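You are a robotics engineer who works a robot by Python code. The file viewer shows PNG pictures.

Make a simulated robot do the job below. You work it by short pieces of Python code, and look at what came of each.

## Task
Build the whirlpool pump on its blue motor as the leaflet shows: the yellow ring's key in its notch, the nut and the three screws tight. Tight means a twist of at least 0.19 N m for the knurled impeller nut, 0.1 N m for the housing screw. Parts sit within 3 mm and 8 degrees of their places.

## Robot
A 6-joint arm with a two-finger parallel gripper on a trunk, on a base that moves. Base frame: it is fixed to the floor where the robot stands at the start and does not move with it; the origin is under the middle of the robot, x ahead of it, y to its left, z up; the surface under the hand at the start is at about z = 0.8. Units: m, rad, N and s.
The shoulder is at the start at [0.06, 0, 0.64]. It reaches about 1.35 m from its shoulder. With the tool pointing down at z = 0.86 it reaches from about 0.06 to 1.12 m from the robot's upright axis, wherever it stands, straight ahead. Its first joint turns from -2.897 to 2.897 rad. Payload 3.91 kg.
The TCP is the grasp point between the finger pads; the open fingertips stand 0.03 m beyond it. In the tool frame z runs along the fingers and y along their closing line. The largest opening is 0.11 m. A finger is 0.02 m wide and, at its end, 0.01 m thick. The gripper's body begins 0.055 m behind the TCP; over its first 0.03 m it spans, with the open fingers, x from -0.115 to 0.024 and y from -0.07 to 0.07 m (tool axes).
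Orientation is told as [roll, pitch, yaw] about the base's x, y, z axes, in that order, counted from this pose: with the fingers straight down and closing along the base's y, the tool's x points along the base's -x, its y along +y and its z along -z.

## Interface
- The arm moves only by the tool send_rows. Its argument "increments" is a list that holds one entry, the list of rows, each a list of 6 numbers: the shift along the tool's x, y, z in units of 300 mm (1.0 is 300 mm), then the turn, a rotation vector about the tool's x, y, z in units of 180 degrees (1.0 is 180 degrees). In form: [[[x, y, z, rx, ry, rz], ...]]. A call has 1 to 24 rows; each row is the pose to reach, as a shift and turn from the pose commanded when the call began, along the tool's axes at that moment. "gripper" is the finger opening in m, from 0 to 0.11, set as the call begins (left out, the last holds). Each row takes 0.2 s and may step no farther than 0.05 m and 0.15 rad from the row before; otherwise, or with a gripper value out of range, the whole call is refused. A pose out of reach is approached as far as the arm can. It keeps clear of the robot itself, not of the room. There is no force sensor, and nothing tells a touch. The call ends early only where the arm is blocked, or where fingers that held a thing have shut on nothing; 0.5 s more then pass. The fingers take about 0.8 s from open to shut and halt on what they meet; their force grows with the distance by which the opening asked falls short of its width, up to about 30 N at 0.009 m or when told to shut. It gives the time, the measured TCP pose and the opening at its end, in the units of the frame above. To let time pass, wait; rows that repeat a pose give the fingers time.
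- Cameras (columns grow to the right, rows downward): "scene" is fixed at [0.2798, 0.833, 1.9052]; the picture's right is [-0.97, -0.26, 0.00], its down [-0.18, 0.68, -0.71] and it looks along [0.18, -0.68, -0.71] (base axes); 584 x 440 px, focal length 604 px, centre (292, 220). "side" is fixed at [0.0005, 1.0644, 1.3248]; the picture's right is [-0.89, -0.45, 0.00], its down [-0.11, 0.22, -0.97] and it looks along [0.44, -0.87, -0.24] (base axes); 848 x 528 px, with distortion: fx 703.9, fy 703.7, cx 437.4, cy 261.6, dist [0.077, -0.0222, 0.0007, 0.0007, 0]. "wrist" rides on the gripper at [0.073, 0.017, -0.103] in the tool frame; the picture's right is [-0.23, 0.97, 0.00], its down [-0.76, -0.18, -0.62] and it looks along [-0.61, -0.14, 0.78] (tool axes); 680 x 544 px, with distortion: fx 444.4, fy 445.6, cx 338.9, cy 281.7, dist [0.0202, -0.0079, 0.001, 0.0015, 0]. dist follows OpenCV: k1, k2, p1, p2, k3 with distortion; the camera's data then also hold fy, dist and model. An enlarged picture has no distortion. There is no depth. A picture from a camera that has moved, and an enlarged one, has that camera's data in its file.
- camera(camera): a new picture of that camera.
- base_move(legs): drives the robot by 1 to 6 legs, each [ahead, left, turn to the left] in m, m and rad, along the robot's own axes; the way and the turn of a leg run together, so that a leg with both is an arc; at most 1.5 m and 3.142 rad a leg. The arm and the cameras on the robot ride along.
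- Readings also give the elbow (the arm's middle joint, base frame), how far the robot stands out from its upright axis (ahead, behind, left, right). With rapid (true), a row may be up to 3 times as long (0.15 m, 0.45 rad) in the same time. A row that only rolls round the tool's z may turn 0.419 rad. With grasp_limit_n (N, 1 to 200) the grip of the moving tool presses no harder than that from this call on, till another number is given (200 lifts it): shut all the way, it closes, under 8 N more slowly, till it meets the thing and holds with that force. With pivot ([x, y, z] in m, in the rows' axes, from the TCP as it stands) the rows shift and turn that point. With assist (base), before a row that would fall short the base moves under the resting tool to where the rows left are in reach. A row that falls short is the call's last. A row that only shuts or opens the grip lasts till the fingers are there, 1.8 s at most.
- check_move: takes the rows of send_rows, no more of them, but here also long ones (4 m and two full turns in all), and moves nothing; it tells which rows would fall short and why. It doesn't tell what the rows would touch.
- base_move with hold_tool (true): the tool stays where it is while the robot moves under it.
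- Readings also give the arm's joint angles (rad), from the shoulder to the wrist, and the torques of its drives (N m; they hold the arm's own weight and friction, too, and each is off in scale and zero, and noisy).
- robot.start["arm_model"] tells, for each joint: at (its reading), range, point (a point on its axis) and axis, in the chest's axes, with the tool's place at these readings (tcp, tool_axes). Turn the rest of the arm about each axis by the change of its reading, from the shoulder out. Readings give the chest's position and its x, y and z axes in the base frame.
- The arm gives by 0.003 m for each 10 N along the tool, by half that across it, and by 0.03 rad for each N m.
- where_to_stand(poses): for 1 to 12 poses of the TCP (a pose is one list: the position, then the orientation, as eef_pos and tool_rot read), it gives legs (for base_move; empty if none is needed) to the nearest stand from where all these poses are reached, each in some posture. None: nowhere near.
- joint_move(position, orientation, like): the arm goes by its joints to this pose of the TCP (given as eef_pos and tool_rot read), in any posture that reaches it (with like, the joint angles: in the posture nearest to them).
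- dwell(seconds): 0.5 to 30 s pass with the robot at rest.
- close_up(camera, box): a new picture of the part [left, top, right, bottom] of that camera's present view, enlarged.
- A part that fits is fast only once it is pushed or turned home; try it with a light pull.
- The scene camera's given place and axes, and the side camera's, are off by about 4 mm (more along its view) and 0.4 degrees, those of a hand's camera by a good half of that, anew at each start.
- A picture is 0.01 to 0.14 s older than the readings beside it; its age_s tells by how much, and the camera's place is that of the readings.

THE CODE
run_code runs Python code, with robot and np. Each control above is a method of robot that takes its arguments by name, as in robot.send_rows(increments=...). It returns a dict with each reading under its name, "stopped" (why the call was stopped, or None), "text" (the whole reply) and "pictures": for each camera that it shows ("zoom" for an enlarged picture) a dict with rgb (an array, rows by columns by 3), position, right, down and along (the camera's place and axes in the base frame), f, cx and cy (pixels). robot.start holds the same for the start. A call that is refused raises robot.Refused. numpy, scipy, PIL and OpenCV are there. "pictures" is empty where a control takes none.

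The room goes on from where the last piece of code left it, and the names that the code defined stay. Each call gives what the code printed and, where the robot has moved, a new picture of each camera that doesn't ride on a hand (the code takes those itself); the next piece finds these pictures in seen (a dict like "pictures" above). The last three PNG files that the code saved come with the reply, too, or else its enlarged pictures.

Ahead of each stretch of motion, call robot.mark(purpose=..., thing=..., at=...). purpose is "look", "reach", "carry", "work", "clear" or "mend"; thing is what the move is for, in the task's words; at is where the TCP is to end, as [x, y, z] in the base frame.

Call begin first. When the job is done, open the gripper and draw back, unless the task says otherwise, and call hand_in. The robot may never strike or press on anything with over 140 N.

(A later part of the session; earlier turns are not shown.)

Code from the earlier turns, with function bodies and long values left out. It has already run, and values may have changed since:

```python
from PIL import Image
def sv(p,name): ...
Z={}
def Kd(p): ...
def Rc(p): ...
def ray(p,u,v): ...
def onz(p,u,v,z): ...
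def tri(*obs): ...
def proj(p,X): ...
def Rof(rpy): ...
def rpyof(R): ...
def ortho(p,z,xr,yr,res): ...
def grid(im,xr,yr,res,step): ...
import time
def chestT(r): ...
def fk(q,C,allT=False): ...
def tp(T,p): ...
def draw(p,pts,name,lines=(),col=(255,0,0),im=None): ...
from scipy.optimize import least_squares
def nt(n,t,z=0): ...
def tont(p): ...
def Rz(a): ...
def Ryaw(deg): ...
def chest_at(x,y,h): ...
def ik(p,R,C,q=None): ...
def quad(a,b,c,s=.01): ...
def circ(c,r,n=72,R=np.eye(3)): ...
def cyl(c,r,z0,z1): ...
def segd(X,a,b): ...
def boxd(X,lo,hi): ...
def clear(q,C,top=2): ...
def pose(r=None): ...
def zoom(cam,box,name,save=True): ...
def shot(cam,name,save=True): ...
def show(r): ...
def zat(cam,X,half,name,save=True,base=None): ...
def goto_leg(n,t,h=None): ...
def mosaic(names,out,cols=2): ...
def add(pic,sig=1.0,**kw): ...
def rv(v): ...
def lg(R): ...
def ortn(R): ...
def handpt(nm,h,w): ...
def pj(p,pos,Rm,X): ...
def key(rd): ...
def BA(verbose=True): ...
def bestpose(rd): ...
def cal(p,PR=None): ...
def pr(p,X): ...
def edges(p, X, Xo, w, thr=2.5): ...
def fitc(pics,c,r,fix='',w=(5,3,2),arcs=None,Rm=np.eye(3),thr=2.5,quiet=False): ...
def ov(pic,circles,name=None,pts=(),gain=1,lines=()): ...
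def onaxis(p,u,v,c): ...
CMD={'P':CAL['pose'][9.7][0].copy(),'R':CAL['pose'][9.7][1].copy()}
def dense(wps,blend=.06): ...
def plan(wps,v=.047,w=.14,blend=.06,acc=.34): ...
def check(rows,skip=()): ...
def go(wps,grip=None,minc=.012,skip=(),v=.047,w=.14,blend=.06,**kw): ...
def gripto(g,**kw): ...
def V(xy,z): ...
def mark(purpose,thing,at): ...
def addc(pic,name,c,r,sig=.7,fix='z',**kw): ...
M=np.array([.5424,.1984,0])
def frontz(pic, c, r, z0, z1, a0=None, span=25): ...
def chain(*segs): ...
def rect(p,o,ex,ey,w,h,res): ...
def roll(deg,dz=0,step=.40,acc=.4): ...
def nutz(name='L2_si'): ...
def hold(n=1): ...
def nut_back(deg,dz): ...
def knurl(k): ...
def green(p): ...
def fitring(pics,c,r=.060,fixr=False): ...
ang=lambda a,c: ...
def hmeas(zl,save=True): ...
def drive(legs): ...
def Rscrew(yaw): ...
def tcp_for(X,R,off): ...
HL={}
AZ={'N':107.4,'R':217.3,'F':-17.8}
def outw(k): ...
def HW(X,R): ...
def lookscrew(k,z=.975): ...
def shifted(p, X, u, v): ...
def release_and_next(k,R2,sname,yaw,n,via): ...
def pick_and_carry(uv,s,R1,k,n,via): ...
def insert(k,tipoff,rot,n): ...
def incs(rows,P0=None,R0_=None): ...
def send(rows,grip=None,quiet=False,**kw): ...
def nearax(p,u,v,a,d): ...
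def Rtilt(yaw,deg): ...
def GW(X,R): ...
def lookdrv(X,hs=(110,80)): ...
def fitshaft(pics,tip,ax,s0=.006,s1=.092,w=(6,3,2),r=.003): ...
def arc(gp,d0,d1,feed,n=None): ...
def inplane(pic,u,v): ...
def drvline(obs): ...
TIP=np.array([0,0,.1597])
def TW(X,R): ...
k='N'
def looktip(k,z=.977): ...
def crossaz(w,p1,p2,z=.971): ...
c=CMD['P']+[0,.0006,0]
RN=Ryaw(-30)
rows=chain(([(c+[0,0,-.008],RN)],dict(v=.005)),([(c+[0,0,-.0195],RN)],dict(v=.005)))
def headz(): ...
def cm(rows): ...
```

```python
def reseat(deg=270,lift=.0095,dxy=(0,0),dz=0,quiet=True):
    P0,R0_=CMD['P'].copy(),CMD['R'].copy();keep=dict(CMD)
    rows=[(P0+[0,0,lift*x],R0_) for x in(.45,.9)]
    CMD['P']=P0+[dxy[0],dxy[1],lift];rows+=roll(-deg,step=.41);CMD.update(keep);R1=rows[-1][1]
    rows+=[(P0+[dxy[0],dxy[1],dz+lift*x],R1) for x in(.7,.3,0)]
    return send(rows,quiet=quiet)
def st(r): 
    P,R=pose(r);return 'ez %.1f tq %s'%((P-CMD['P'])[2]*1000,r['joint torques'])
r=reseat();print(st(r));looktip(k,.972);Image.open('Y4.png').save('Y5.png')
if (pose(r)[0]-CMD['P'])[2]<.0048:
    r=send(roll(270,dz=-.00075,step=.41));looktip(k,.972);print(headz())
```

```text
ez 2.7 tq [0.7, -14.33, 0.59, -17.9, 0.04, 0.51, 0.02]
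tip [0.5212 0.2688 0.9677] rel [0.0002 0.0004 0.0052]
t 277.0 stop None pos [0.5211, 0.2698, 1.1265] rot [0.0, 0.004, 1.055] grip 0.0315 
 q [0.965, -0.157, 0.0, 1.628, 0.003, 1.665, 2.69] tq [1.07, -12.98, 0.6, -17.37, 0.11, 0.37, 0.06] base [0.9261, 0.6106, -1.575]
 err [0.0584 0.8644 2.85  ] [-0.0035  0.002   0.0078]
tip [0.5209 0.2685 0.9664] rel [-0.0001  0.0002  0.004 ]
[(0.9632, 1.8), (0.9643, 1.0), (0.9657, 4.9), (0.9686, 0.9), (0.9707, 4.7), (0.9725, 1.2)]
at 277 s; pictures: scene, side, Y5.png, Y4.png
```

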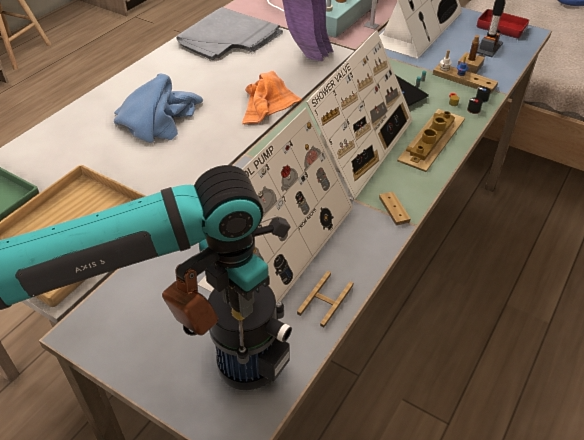

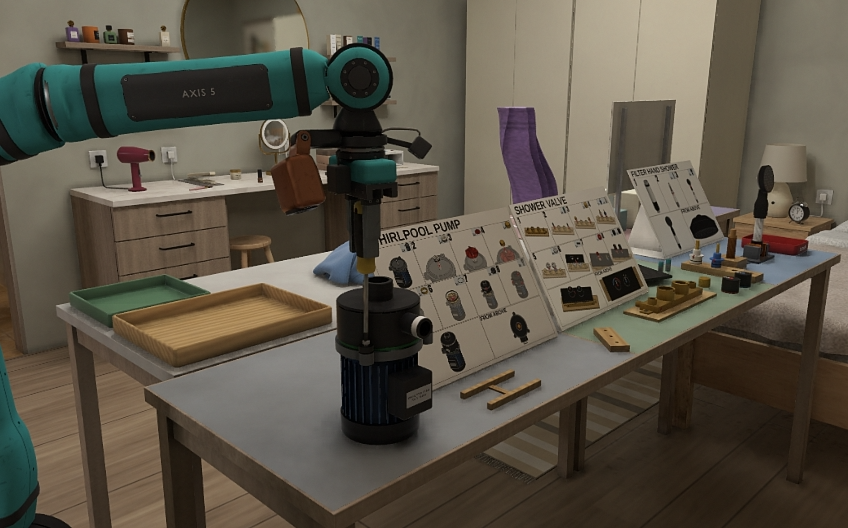

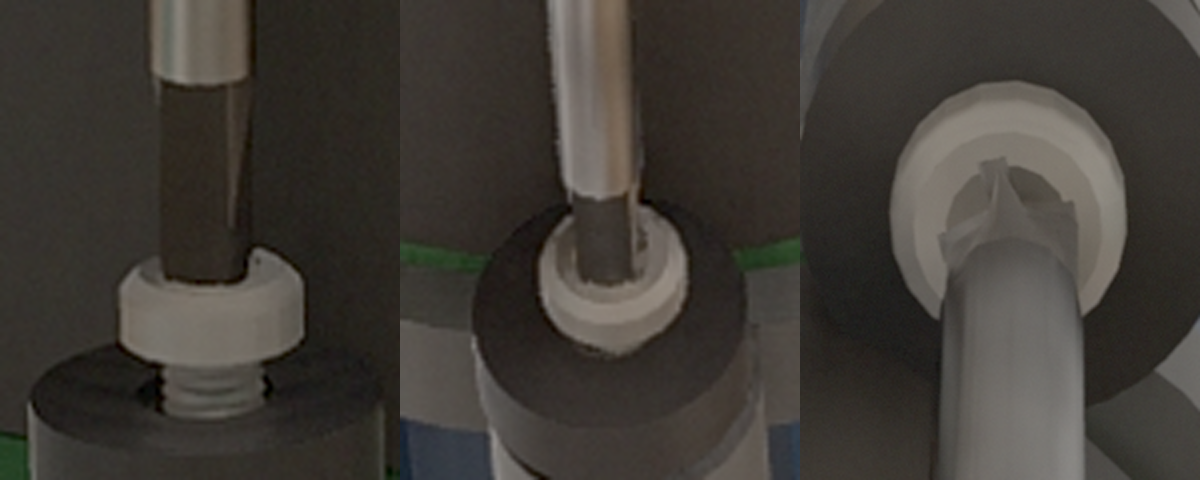

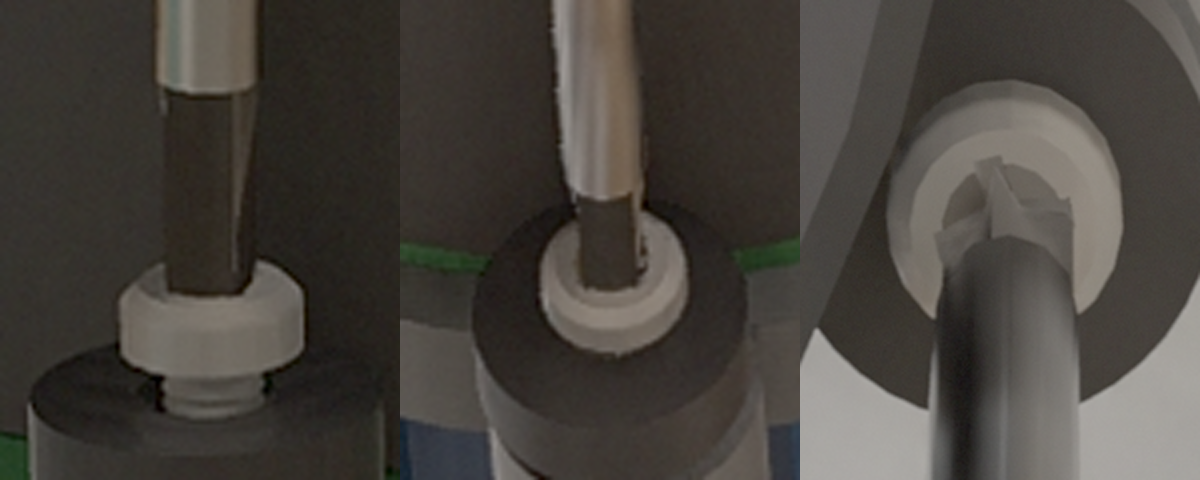

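```python
def strokes(k,n,hz=None):
    for i in range(n):
        r=reseat();print('seat',st(r))
        if (pose(r)[0]-CMD['P'])[2]>.005: print('not seated');looktip(k,.97);return
        r=send(roll(270,dz=-.00075,step=.41),quiet=True);print('end ',st(r));looktip(k,.97)
        if hz:print(hz())
        if r['joint torques'][6]>.2:return
strokes(k,3,headz)
```

```text
seat ez 2.9 tq [0.32, -13.7, 0.42, -17.98, 0.29, 0.22, 0.15]
end  ez 4.0 tq [1.01, -12.83, 0.35, -17.71, 0.05, 0.51, 0.06]
tip [0.5202 0.2686 0.9668] rel [-0.0009  0.0002  0.0043]
[(0.9607, 0.9), (0.9635, 2.1), (0.965, 5.0), (0.9679, 0.9), (0.97, 4.4), (0.9718, 1.3)]
seat ez 4.0 tq [0.81, -14.24, 0.21, -17.94, 0.42, 0.3, 0.05]
end  ez 2.3 tq [0.8, -12.83, 0.2, -17.64, 0.12, 0.64, 0.06]
tip [0.5214 0.2685 0.9647] rel [0.0004 0.0002 0.0022]
[(0.9607, 1.0), (0.9642, 5.1), (0.9671, 1.0), (0.9693, 4.7), (0.971, 1.1)]
seat ez 3.0 tq [0.93, -13.45, 0.41, -17.22, 0.31, 0.08, -0.01]
end  ez 2.7 tq [1.14, -12.87, 0.54, -17.78, 0.07, 0.41, 0.08]
tip [0.5216 0.2674 0.9642] rel [ 0.0005 -0.001   0.0017]
[(0.9607, 1.0), (0.9635, 6.2), (0.9663, 1.7), (0.9685, 4.9), (0.9703, 1.3)]
at 300 s; pictures: scene, side, Y4.png
```

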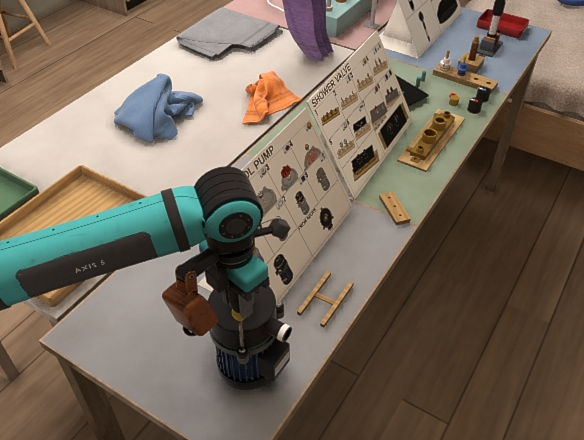

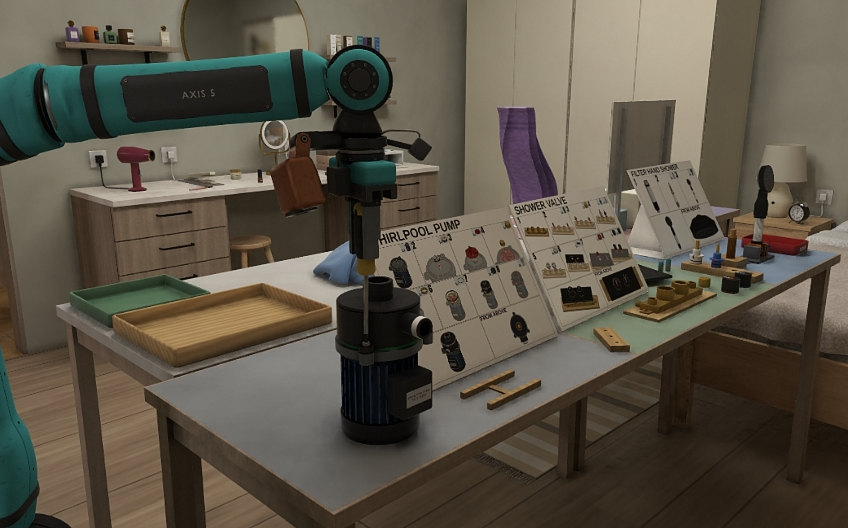

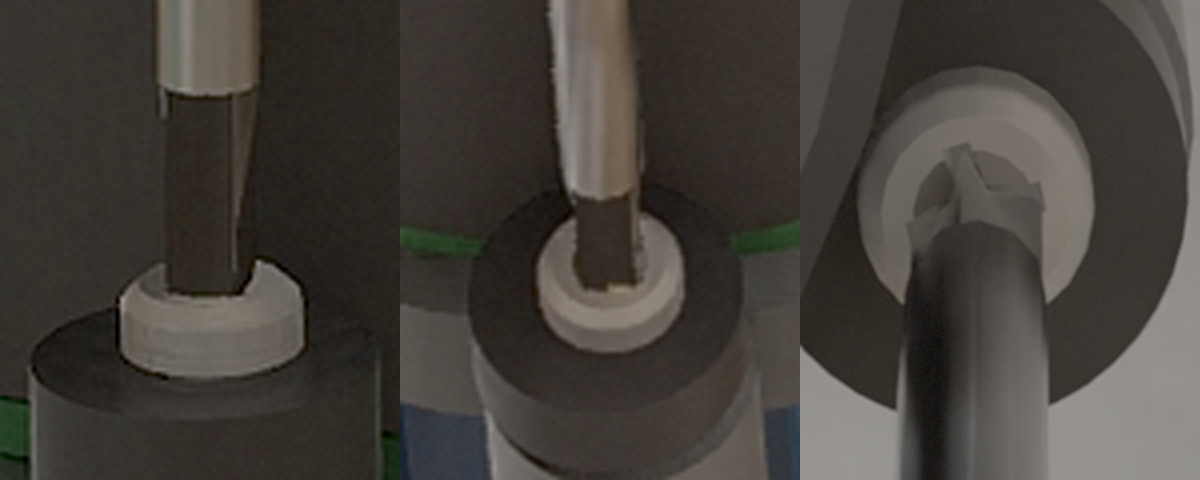

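```python
r=reseat(dz=-.0005);print(st(r))
for dg in(150,60,30,30):
    r=send(roll(dg,dz=-dg/360*.001,step=.35),quiet=True);P,R=pose(r);print(dg,st(r),lg(R@CMD['R'].T)[2].round(4));looktip(k,.968);print(headz())
    if r['joint torques'][6]>.17:break
```

```text
ez 3.2 tq [1.12, -11.76, 0.37, -17.48, 0.22, 0.52, 0.0]
150 ez 2.9 tq [0.9, -12.07, 0.36, -16.45, 0.04, 0.19, -0.01] 0.0026
tip [0.5201 0.2684 0.964 ] rel [-0.0009  0.      0.0015]
[(0.963, 5.4), (0.9659, 1.7), (0.9681, 4.6), (0.9699, 1.1)]
60 ez 2.9 tq [1.72, -13.14, 0.5, -16.12, -0.19, 0.36, 0.08] 0.0026
tip [0.5204 0.2682 0.9634] rel [-0.0007 -0.0002  0.0009]
[(0.9629, 5.8), (0.9657, 1.5), (0.9679, 4.2), (0.9695, 1.1)]
30 ez 2.9 tq [0.45, -11.73, 0.24, -16.72, -0.08, 0.36, 0.07] 0.0042
tip [0.5203 0.2679 0.9632] rel [-0.0007 -0.0005  0.0007]
[(0.9628, 5.0), (0.9657, 2.0), (0.9678, 4.6), (0.9697, 1.3)]
30 ez 4.4 tq [1.04, -11.91, 0.4, -16.44, 0.16, 0.38, 0.0] 0.0058
tip [0.5199 0.2684 0.9636] rel [-0.0012  0.      0.0011]
[(0.9627, 4.9), (0.9656, 2.0), (0.9677, 4.5), (0.9696, 1.2)]
at 311 s; pictures: scene, side, Y4.png
```

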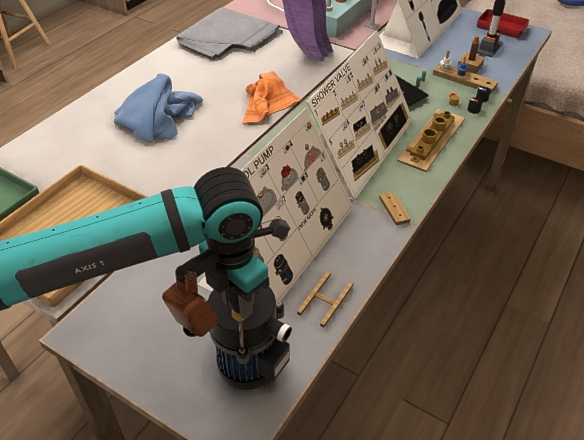

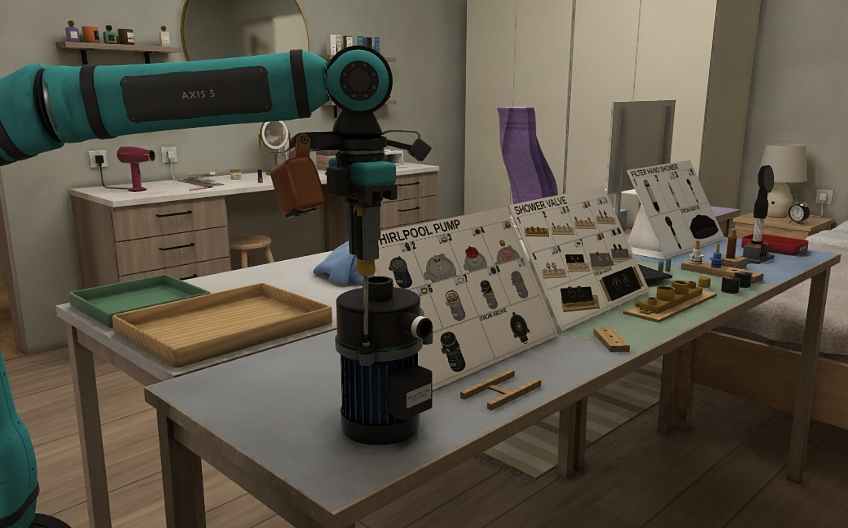

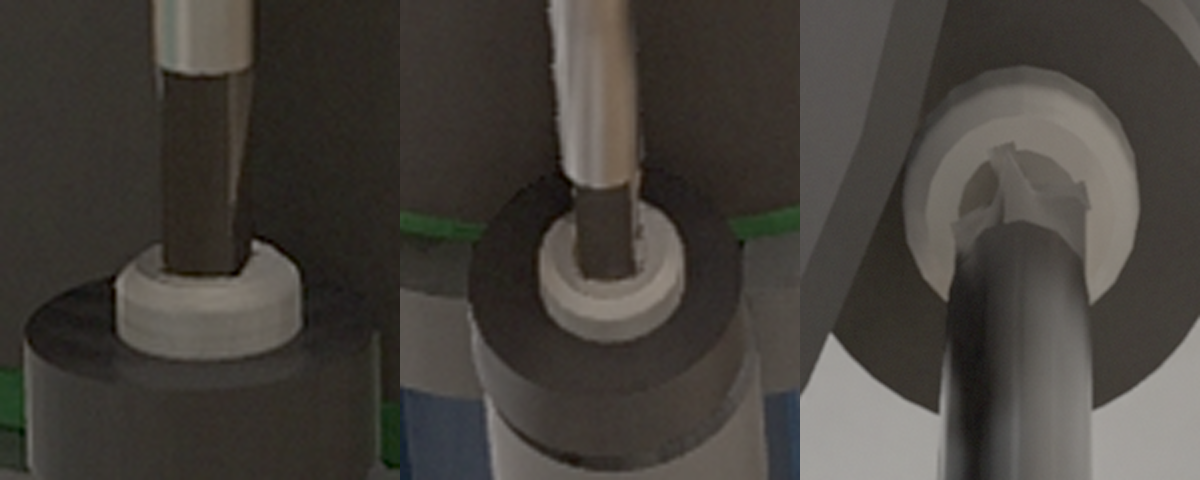

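```python
def lugz():
    zat('scene',V(M,.98),55,'V_sc',False);zat('side',V(M,.99),71,'V_si',False)
    x=fitc(['V_si','V_sc'],V(M,1.0084),.0634,fix='r',w=(6,4,3),thr=1,quiet=True);return x[:3]
print(lugz())
r=reseat(dz=-.0005);print(st(r));tot=0
for dg in(20,20,20,25,25,25,25,20,20):
    r=send(roll(dg,dz=-dg/360*.001,step=.3),quiet=True);tot+=dg;P,R=pose(r);print(tot,st(r),lg(R@CMD['R'].T)[2].round(4));time.sleep(.3);hz=lugz();print(hz)
    if r['joint torques'][6]>.14 or hz[2]>1.0092:break
looktip(k,.968);print(headz())
```

```text
[0.5428 0.1983 1.0084]
ez 4.9 tq [0.5, -12.69, 0.52, -16.01, 0.52, 0.13, -0.02]
20 ez 4.9 tq [1.3, -11.94, 0.37, -16.32, 0.28, 0.37, 0.03] 0.0017
[0.5428 0.1982 1.0084]
40 ez 4.3 tq [0.32, -11.86, 0.21, -15.89, 0.16, 0.22, 0.0] 0.0057
[0.5428 0.1982 1.0083]
60 ez 3.7 tq [0.21, -11.81, 0.43, -16.67, 0.49, 0.24, 0.1] 0.0028
[0.5428 0.1982 1.0084]
85 ez 4.3 tq [0.39, -12.15, 0.57, -16.45, 0.16, 0.2, 0.03] 0.0061
[0.5428 0.1982 1.0084]
110 ez 3.5 tq [0.83, -12.11, 0.38, -16.6, 0.01, -0.22, 0.03] 0.0065
[0.5428 0.1982 1.0083]
135 ez 4.8 tq [0.53, -11.8, 0.69, -16.63, 0.05, 0.21, 0.03] 0.0078
[0.5428 0.1984 1.0083]
160 ez 4.8 tq [0.57, -11.34, 0.41, -16.98, -0.12, -0.02, 0.09] 0.0069
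[0.5427 0.1986 1.0082]
180 ez 4.7 tq [0.52, -11.86, 0.38, -16.9, -0.08, -0.07, 0.05] 0.008
[0.5428 0.199  1.0083]
200 ez 4.8 tq [1.37, -10.8, 0.25, -15.4, 0.0, -0.17, 0.01] 0.0061
[0.5427 0.1993 1.0083]
tip [0.52   0.2676 0.9638] rel [-0.001  -0.0008  0.0014]
[(0.9621, 5.1), (0.965, 1.6), (0.9673, 4.2), (0.9688, 1.0)]
at 326 s; pictures: scene, side, Y4.png
```

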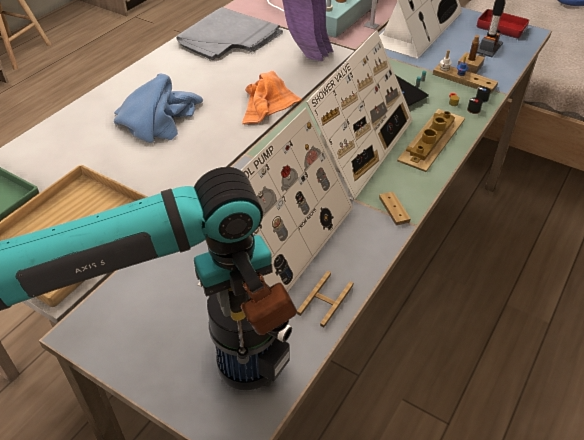

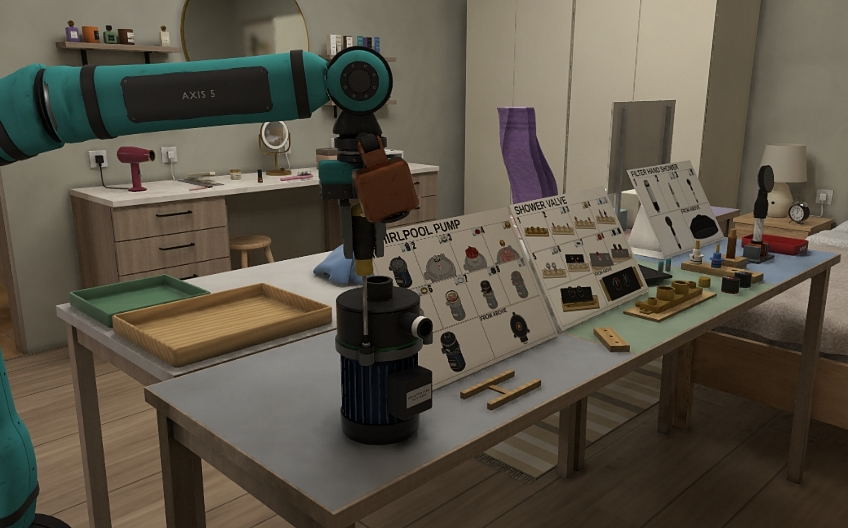

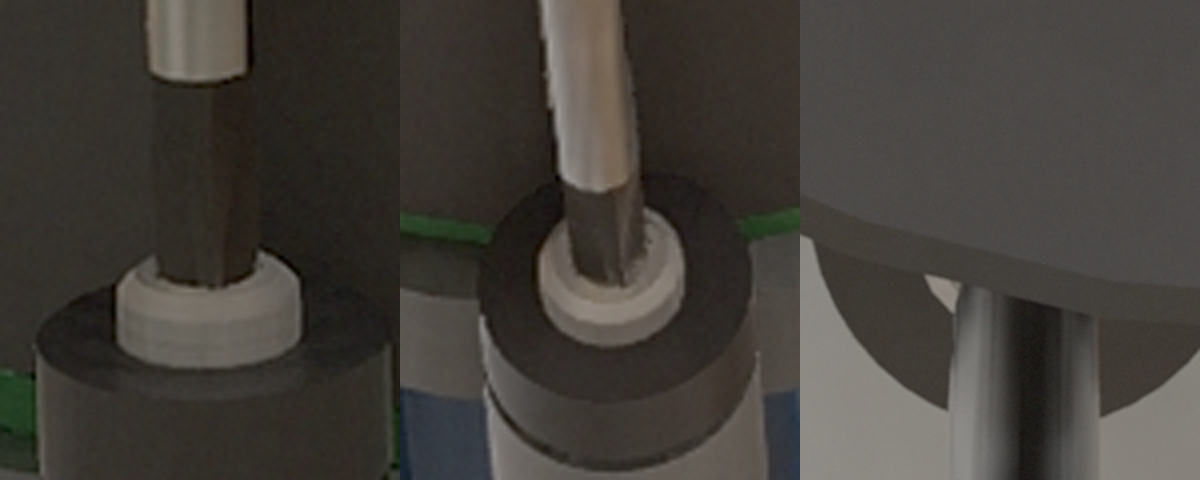

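```python
def fit_tilt(pics,c,r,arcs=None,w=(6,4,3,2),thr=1):
    ps=[cal(p) for p in pics];x=np.r_[c,0,0].astype(float)
    pts=lambda x,a:x[:3]+r*np.stack([np.cos(a),np.sin(a),0*a],1)@rv([x[3],x[4],0]).T
    for ww in w:
        D=[]
        for j,p in enumerate(ps):
            a=np.radians(np.arange(0,360,2.));e,n,ok=edges(p,pts(x,a),pts(x,a+.01),ww,thr);D.append((p,a[ok],e[ok],n[ok]))
        x=least_squares(lambda y:np.concatenate([((pr(p,pts(y,a))-e)*n).sum(1) for p,a,e,n in D]),x,loss='cauchy',f_scale=.6,x_scale=[.001]*3+[.01]*2).x
    return x
def inlet(): return fitc(['V_si','V_sc'],V(M,1.0397),.0169,fix='r',thr=.7,w=(6,4,3),quiet=True)
print(inlet())
for n in('V_si','V_sc'):Image.fromarray((255*(np.asarray(Z[n]['rgb'])/255)**.6).astype(np.uint8)).save(n+'.png')
```

```text
[0.5421 0.1998 1.0404 0.0169]
at 326 s; pictures: V_si.png, V_sc.png
```

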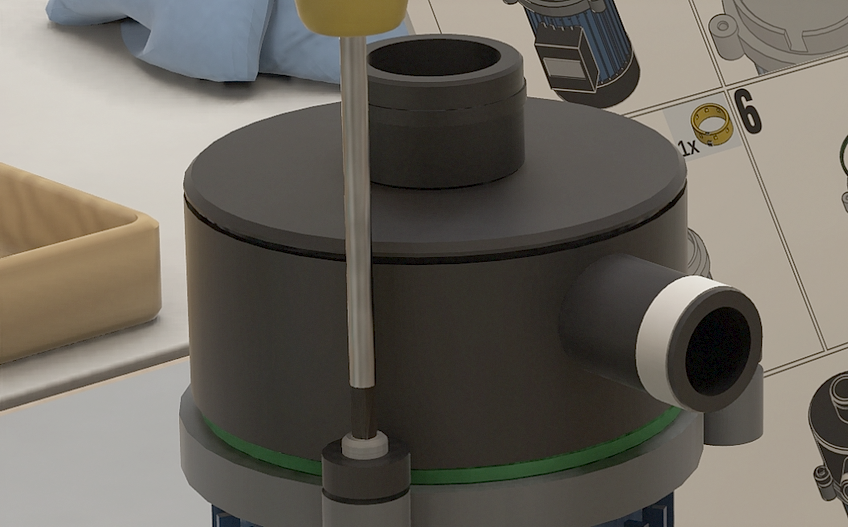

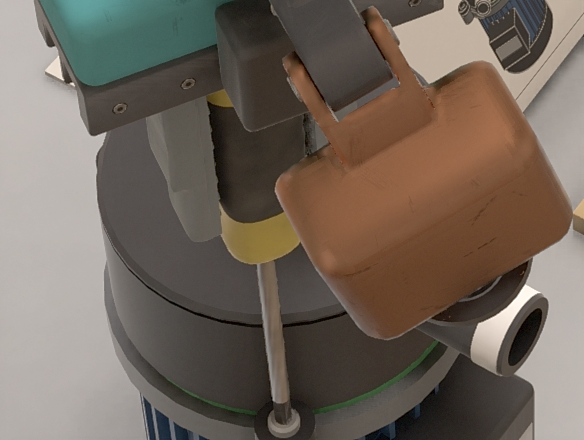

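```python
mark('mend','housing screw 1',CMD['P'])
r=send(roll(-90,dz=.0003,step=.35));time.sleep(.4);print(lugz(),inlet())
NYAW=np.degrees(rpyof(CMD['R'])[2]);NPOS=CMD['P'].copy();print(NYAW,NPOS)
k='R';RR=Ryaw(-10);x0=CMD['P']+CMD['R']@TIP
mark('carry','screwdriver',V(HL[k],1.128))
def hop(k0,k1,yaw0,yaw1,zend=.985,off=np.zeros(3)):
    # tip path: up out of the recess, over the housing's rim, down over the next screw; the wrist winds back on the way
    x0=CMD['P']+CMD['R']@TIP;Rc_=CMD['R'].copy();x1=HL[k1]+off;mid=outw(k0)+outw(k1);mid=M+mid/np.linalg.norm(mid)*.085
    rows=plan([TW(V(x0,.985),Rc_),TW(V(x0+outw(k0)*.006,1.045),Rc_),TW(V(mid,1.05),Rc_),TW(V(x1+outw(k1)*.005,1.045),Rc_),TW(V(x1,zend),Rc_)],v=.02,blend=[.008,.02,.03,.02])
    n=len(rows);s=np.clip((np.arange(n)-1)/(n-3),0,1);s=.5*s+.5*s*s*(3-2*s)
    out=[TW(P+R@TIP,Rc_@rv([0,0,np.radians(yaw0-yaw1)*x])) for (P,R),x in zip(rows,s)]
    print('max roll step',np.abs(np.diff(s)).max()*np.radians(abs(yaw0-yaw1)));return out
AZ['F']=342.2
rows=hop('N','R',-140,-10);assert check(rows)>.015
r=send(rows);looktip(k)
```

```text
t 327.6 stop None pos [0.52, 0.2679, 1.1241] rot [0.003, -0.002, -2.447] grip 0.0315 
 q [0.963, -0.159, 0.0, 1.635, 0.002, 1.66, -0.093] tq [0.97, -10.72, 0.76, -14.77, 0.27, 0.12, 0.05] base [0.9261, 0.6106, -1.575]
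 err [-1.0416 -1.0356  4.7056] [-0.0036 -0.0004 -0.0035]
[0.5428 0.1982 1.0083] [0.5444 0.1956 1.0386 0.0169]
-139.99999999999997 [0.521  0.2689 1.1194]
max roll step 0.20175599079176434
rows 17 limit margin 0.18 q end [ 0.83  0.02  0.    1.42 -0.    1.7  -2.23] [(0.128, ('brown', 'motor')), (0.141, ('body', 'motor')), (0.153, ('brown', 'leaflet'))]
Traceback (most recent call last):
  File "code112", line 16, in <module>
    r=send(rows);looktip(k)
  File "code81", line 10, in send
    r=robot.send_rows(increments=[incs(ch)],**a);LAST['r']=r;CMD['P'],CMD['R']=ch[-1][0].copy(),ch[-1][1].copy();LOG.append((r['clock'],CMD['P'],CMD['R'],*pose(r),r['stopped']))
Refused: row 5 steps farther than a row can; nothing moved
at 328 s; pictures: scene, side, 776_zoom.png, 778_zoom.png
```

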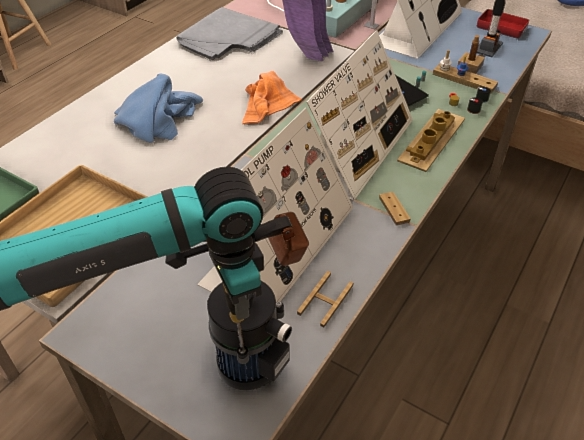

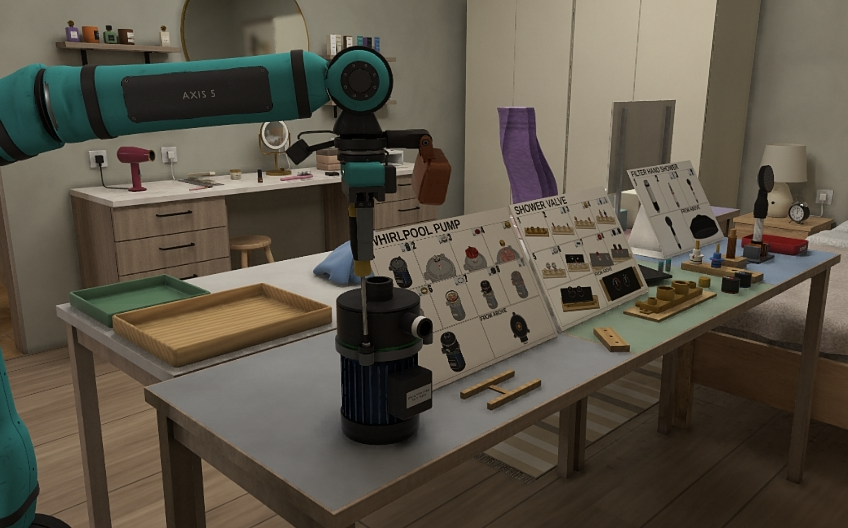

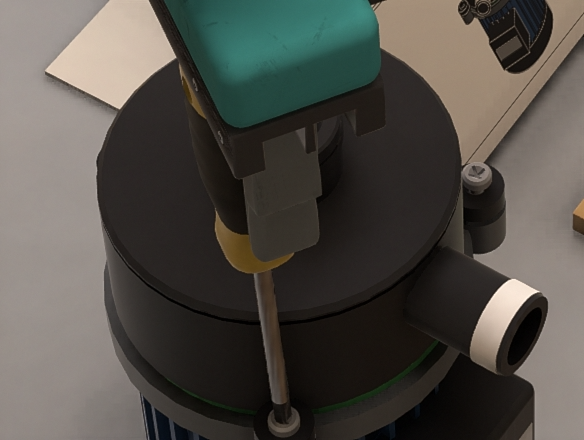

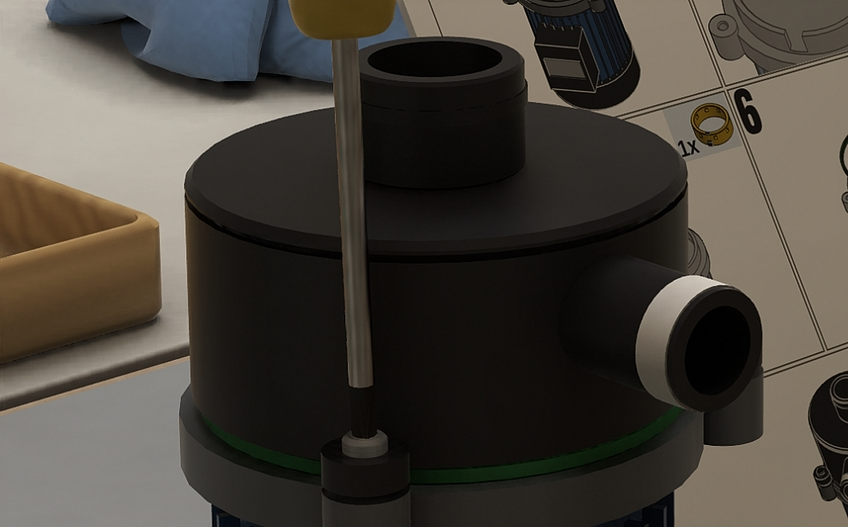

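```python
def hop(k0,k1,yaw0,yaw1,zend=.985,off=np.zeros(3)):
    x0=CMD['P']+CMD['R']@TIP;Rc_=CMD['R'].copy();x1=HL[k1]+off;mid=outw(k0)+outw(k1);mid=M+mid/np.linalg.norm(mid)*.075
    for v in np.arange(.024,.004,-.0005):
        rows=plan([TW(V(x0,.985),Rc_),TW(V(x0+outw(k0)*.006,1.04),Rc_),TW(V(mid,1.045),Rc_),TW(V(x1+outw(k1)*.005,1.04),Rc_),TW(V(x1,zend),Rc_)],v=v,blend=[.008,.02,.03,.02])
        n=len(rows);i0=next(i for i,(P,R) in enumerate(rows) if P[2]>CMD['P'][2]+.011);s=np.clip((np.arange(n)-i0)/(n-1-i0),0,1);s=.85*s+.15*s*s*(3-2*s)
        if np.abs(np.diff(s)).max()*np.radians(abs(yaw0-yaw1))<.146:break
    return [TW(P+R@TIP,Rc_@rv([0,0,np.radians(yaw0-yaw1)*x])) for (P,R),x in zip(rows,s)]
rows=hop('N','R',-140,-10);assert check(rows)>.015
r=send(rows);looktip(k)
```

```text
rows 19 limit margin 0.19 q end [ 0.83  0.02  0.    1.42 -0.    1.7  -2.23] [(0.127, ('brown', 'motor')), (0.14, ('body', 'motor')), (0.153, ('brown', 'leaflet'))]
t 331.9 stop None pos [0.4845, 0.155, 1.1442] rot [0.002, -0.004, -0.18] grip 0.0315 
 q [0.841, 0.017, 0.0, 1.415, 0.003, 1.709, -2.236] tq [0.69, -26.51, 0.58, -20.58, 0.18, 0.22, 0.1] base [0.9261, 0.6106, -1.575]
 err [ 0.1053  0.6904 -0.5   ] [ 0.0013 -0.0043 -0.0055]
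tip [0.485  0.1539 0.9844] rel [ 0.0006 -0.0004  0.0219]
at 332 s; pictures: scene, side, Y4.png
```

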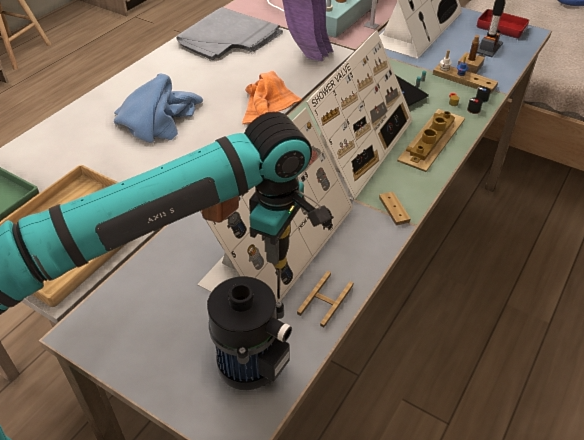

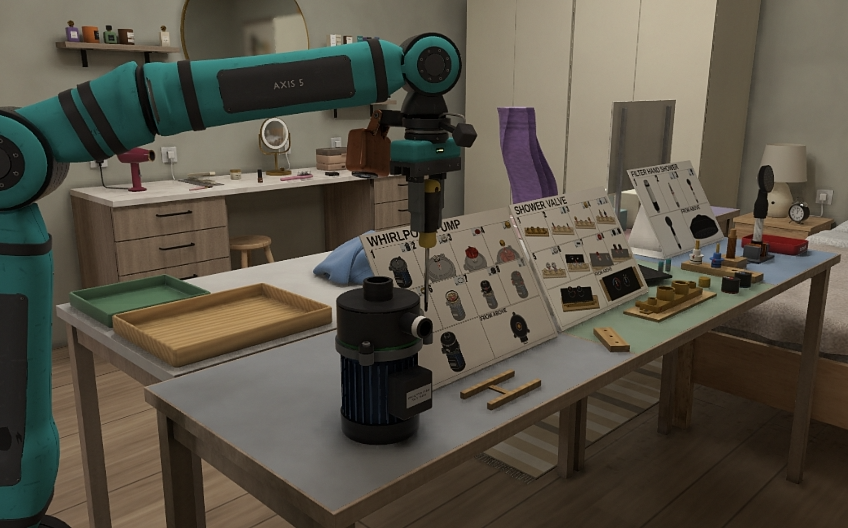

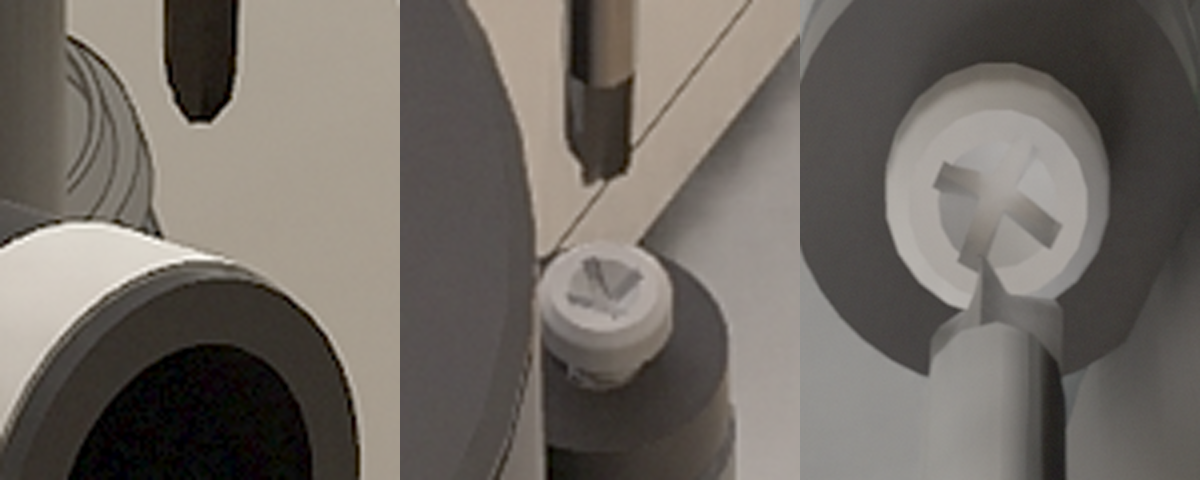

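```python
a,b,w=Z['Y_si4'],Z['Y_sc4'],Z['wY4']
h=onz(b,604,288,.9717);print(h,onz(w,998,205,.9717))
w2=shifted(w,h,998,205);t,e=tri((a,201,122),(b,599,177),(w2,996,290));print(t-h,e)
az=(crossaz(w,(1030,146),(969,263)),crossaz(w,(1057,237),(939,175)));print(az)
def engage(k,n,off,az,lo,hi):
    yw=next(y for y in az+90*np.arange(1,-5,-1) if y<=hi);print('yaw',yw);assert yw>=lo
    c=CMD['P']-V(off,0)*.85;Rr=Ryaw(yw)
    mark('work','housing screw %d'%n,V(c,1.123))
    r=send(chain(([(c+[0,0,-off[2]+.0045],Rr)],dict(v=.005)),([(c+[0,0,-off[2]-.0072],Rr)],dict(v=.005))));looktip(k,.972);return yw
yR=engage(k,2,t-h,np.mean(az),-70,20)
```

```text
[0.4841 0.1548 0.9717] [0.4842 0.1543 0.9717]
[ 0.0002 -0.0003  0.0136] [0.0001 0.0003 0.0002]
(np.float64(37.6442896079662), np.float64(40.16129179125735))
yaw -51.09720930038823
t 334.7 stop None pos [0.4847, 0.1543, 1.129] rot [-0.003, 0.002, -0.884] grip 0.0315 
 q [0.84, 0.009, 0.0, 1.457, -0.002, 1.67, -1.527] tq [0.45, -19.51, 0.46, -15.18, 0.3, 0.3, 0.12] base [0.9261, 0.6106, -1.575]
 err [ 0.5131 -0.2973  5.0533] [-0.0003  0.0036  0.0078]
tip [0.4842 0.1543 0.9687] rel [-0.0002 -0.      0.0062]
at 335 s; pictures: scene, side, Y4.png
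```

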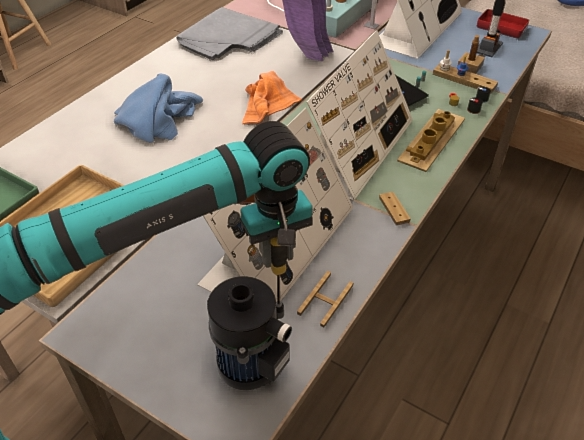

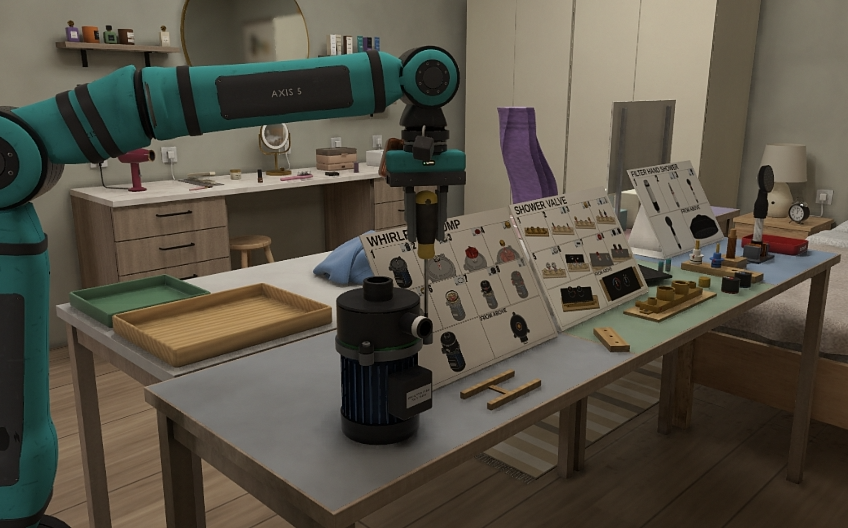

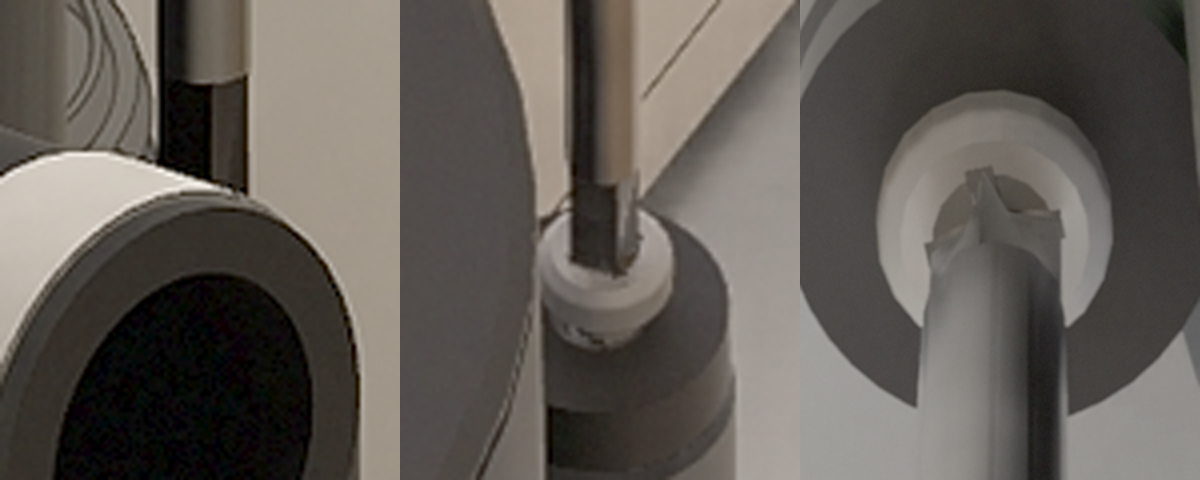

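```python
def hzR(): return [x for x in frontz('Y_sc',[.4842,.1544],.0057,.9595,.974,span=30) if x[1]>1.2],[x for x in frontz('Y_si',[.4842,.1544],.003,.976,.987,span=30) if x[1]>2]
def strokes(k,n,hz=None):
    for i in range(n):
        r=reseat();print('seat',st(r))
        if (pose(r)[0]-CMD['P'])[2]>.0062 or r['joint torques'][3]>-13.5: print('not seated');looktip(k,.97);return
        r=send(roll(270,dz=-.00075,step=.41),quiet=True);print('end ',st(r));looktip(k,.97)
        if hz:print(hz())
        if r['joint torques'][6]>.2:return
print(hzR())
r=send(roll(225,dz=.0002,step=.41),quiet=True);print(st(r));looktip(k,.97);print(hzR())
strokes(k,5,hzR);print(lugz())
```

```text
([(0.9655, 1.4), (0.9676, 1.5), (0.9708, 2.5)], [(0.9765, 14.3), (0.9773, 15.2), (0.9838, 5.7)])
ez 2.7 tq [0.79, -20.47, 0.73, -15.98, 0.15, 0.46, 0.1]
tip [0.484  0.1537 0.9672] rel [-0.0004 -0.0006  0.0047]
([(0.9655, 2.0), (0.9699, 2.3)], [(0.9765, 11.8), (0.9773, 13.7), (0.9835, 4.8)])
seat ez 3.5 tq [1.23, -20.35, 0.59, -16.37, 0.11, 0.36, 0.01]
end  ez 3.5 tq [0.58, -20.11, 0.5, -15.62, -0.07, 0.4, 0.07]
tip [0.4845 0.1544 0.9664] rel [0.0001 0.0001 0.0039]
([(0.9661, 2.5), (0.9693, 2.8), (0.9735, 1.6)], [(0.9765, 11.9), (0.9773, 13.7), (0.9828, 4.6)])
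seat ez 3.5 tq [0.05, -20.96, 0.19, -16.16, 0.51, 0.18, 0.09]
end  ez 4.3 tq [0.53, -20.82, 0.44, -15.53, -0.11, 0.08, -0.04]
tip [0.4845 0.1536 0.9666] rel [ 0.0001 -0.0007  0.0041]
([(0.9654, 3.2), (0.9686, 2.5), (0.973, 1.6), (0.9736, 2.0)], [(0.9765, 11.4), (0.9773, 13.4), (0.9821, 4.7)])
seat ez 4.3 tq [0.92, -19.63, 0.44, -15.46, 0.39, 0.35, 0.03]
end  ez 3.7 tq [0.67, -19.92, 0.49, -15.66, 0.17, 0.18, 0.12]
tip [0.4848 0.154  0.9653] rel [ 0.0005 -0.0003  0.0028]
([(0.9647, 2.9), (0.9678, 2.3), (0.9725, 2.7)], [(0.9765, 11.1), (0.9773, 13.4), (0.9813, 5.0)])
seat ez 3.7 tq [0.81, -20.59, 0.39, -16.01, 0.04, 0.42, -0.03]
end  ez 4.3 tq [0.41, -19.92, 0.3, -16.14, 0.32, 0.01, 0.08]
tip [0.4848 0.1544 0.9651] rel [0.0004 0.0001 0.0026]
([(0.964, 2.7), (0.9671, 2.0), (0.9697, 1.6), (0.9715, 3.0)], [(0.9765, 11.3), (0.9773, 13.4), (0.9806, 4.5)])
seat ez 4.3 tq [1.15, -19.72, 0.25, -15.51, 0.18, 0.2, 0.03]
end  ez 3.5 tq [1.25, -20.38, 0.43, -15.92, -0.02, -0.06, 0.04]
tip [0.484  0.1544 0.964 ] rel [-0.0004  0.0001  0.0015]
([(0.9633, 2.6), (0.9663, 2.5), (0.9717, 3.4)], [(0.9765, 11.2), (0.9773, 13.3), (0.9798, 4.5)])
[0.5429 0.1982 1.0083]
at 375 s; pictures: scene, side, Y4.png
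```

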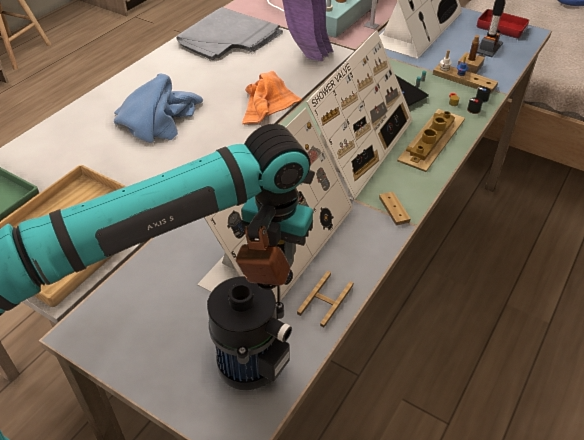

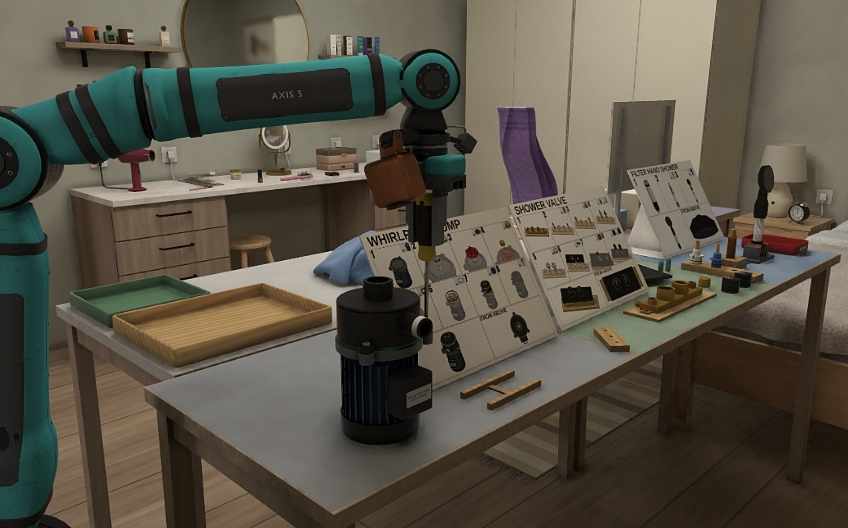

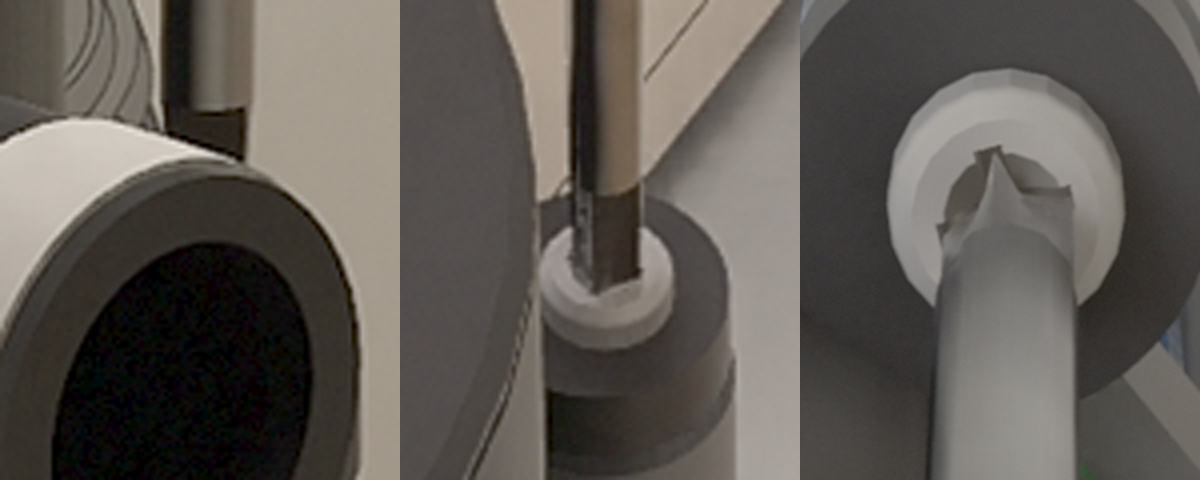

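```python
h0=lugz();r=reseat();print(st(r));tot=0
for dg in(150,25,25,25):
    r=send(roll(dg,dz=-dg/360*.001,step=.38),quiet=True);tot+=dg;time.sleep(.4);hz=lugz();print(tot,st(r),(hz-h0)*1000)
    if r['joint torques'][6]>.15 or np.linalg.norm((hz-h0)[:2])>.00015:break
looktip(k,.968);print(hzR());RYAW=np.degrees(rpyof(CMD['R'])[2]);RPOS=CMD['P'].copy();print(RYAW,RPOS)
```

```text
ez 3.4 tq [0.93, -19.66, 0.61, -16.3, 0.12, 0.21, 0.04]
150 ez 3.4 tq [1.15, -20.15, 0.24, -16.22, 0.14, 0.01, 0.05] [ 0.0345 -0.3263 -0.0962]
tip [0.485  0.154  0.9631] rel [ 0.0006 -0.0003  0.0006]
([(0.9629, 2.5), (0.9659, 2.3), (0.9707, 3.2)], [(0.9765, 15.3), (0.9773, 15.9), (0.9794, 6.5)])
-156.09720930038822 [0.4842 0.1546 1.12  ]
at 382 s; pictures: scene, side, Y4.png
```

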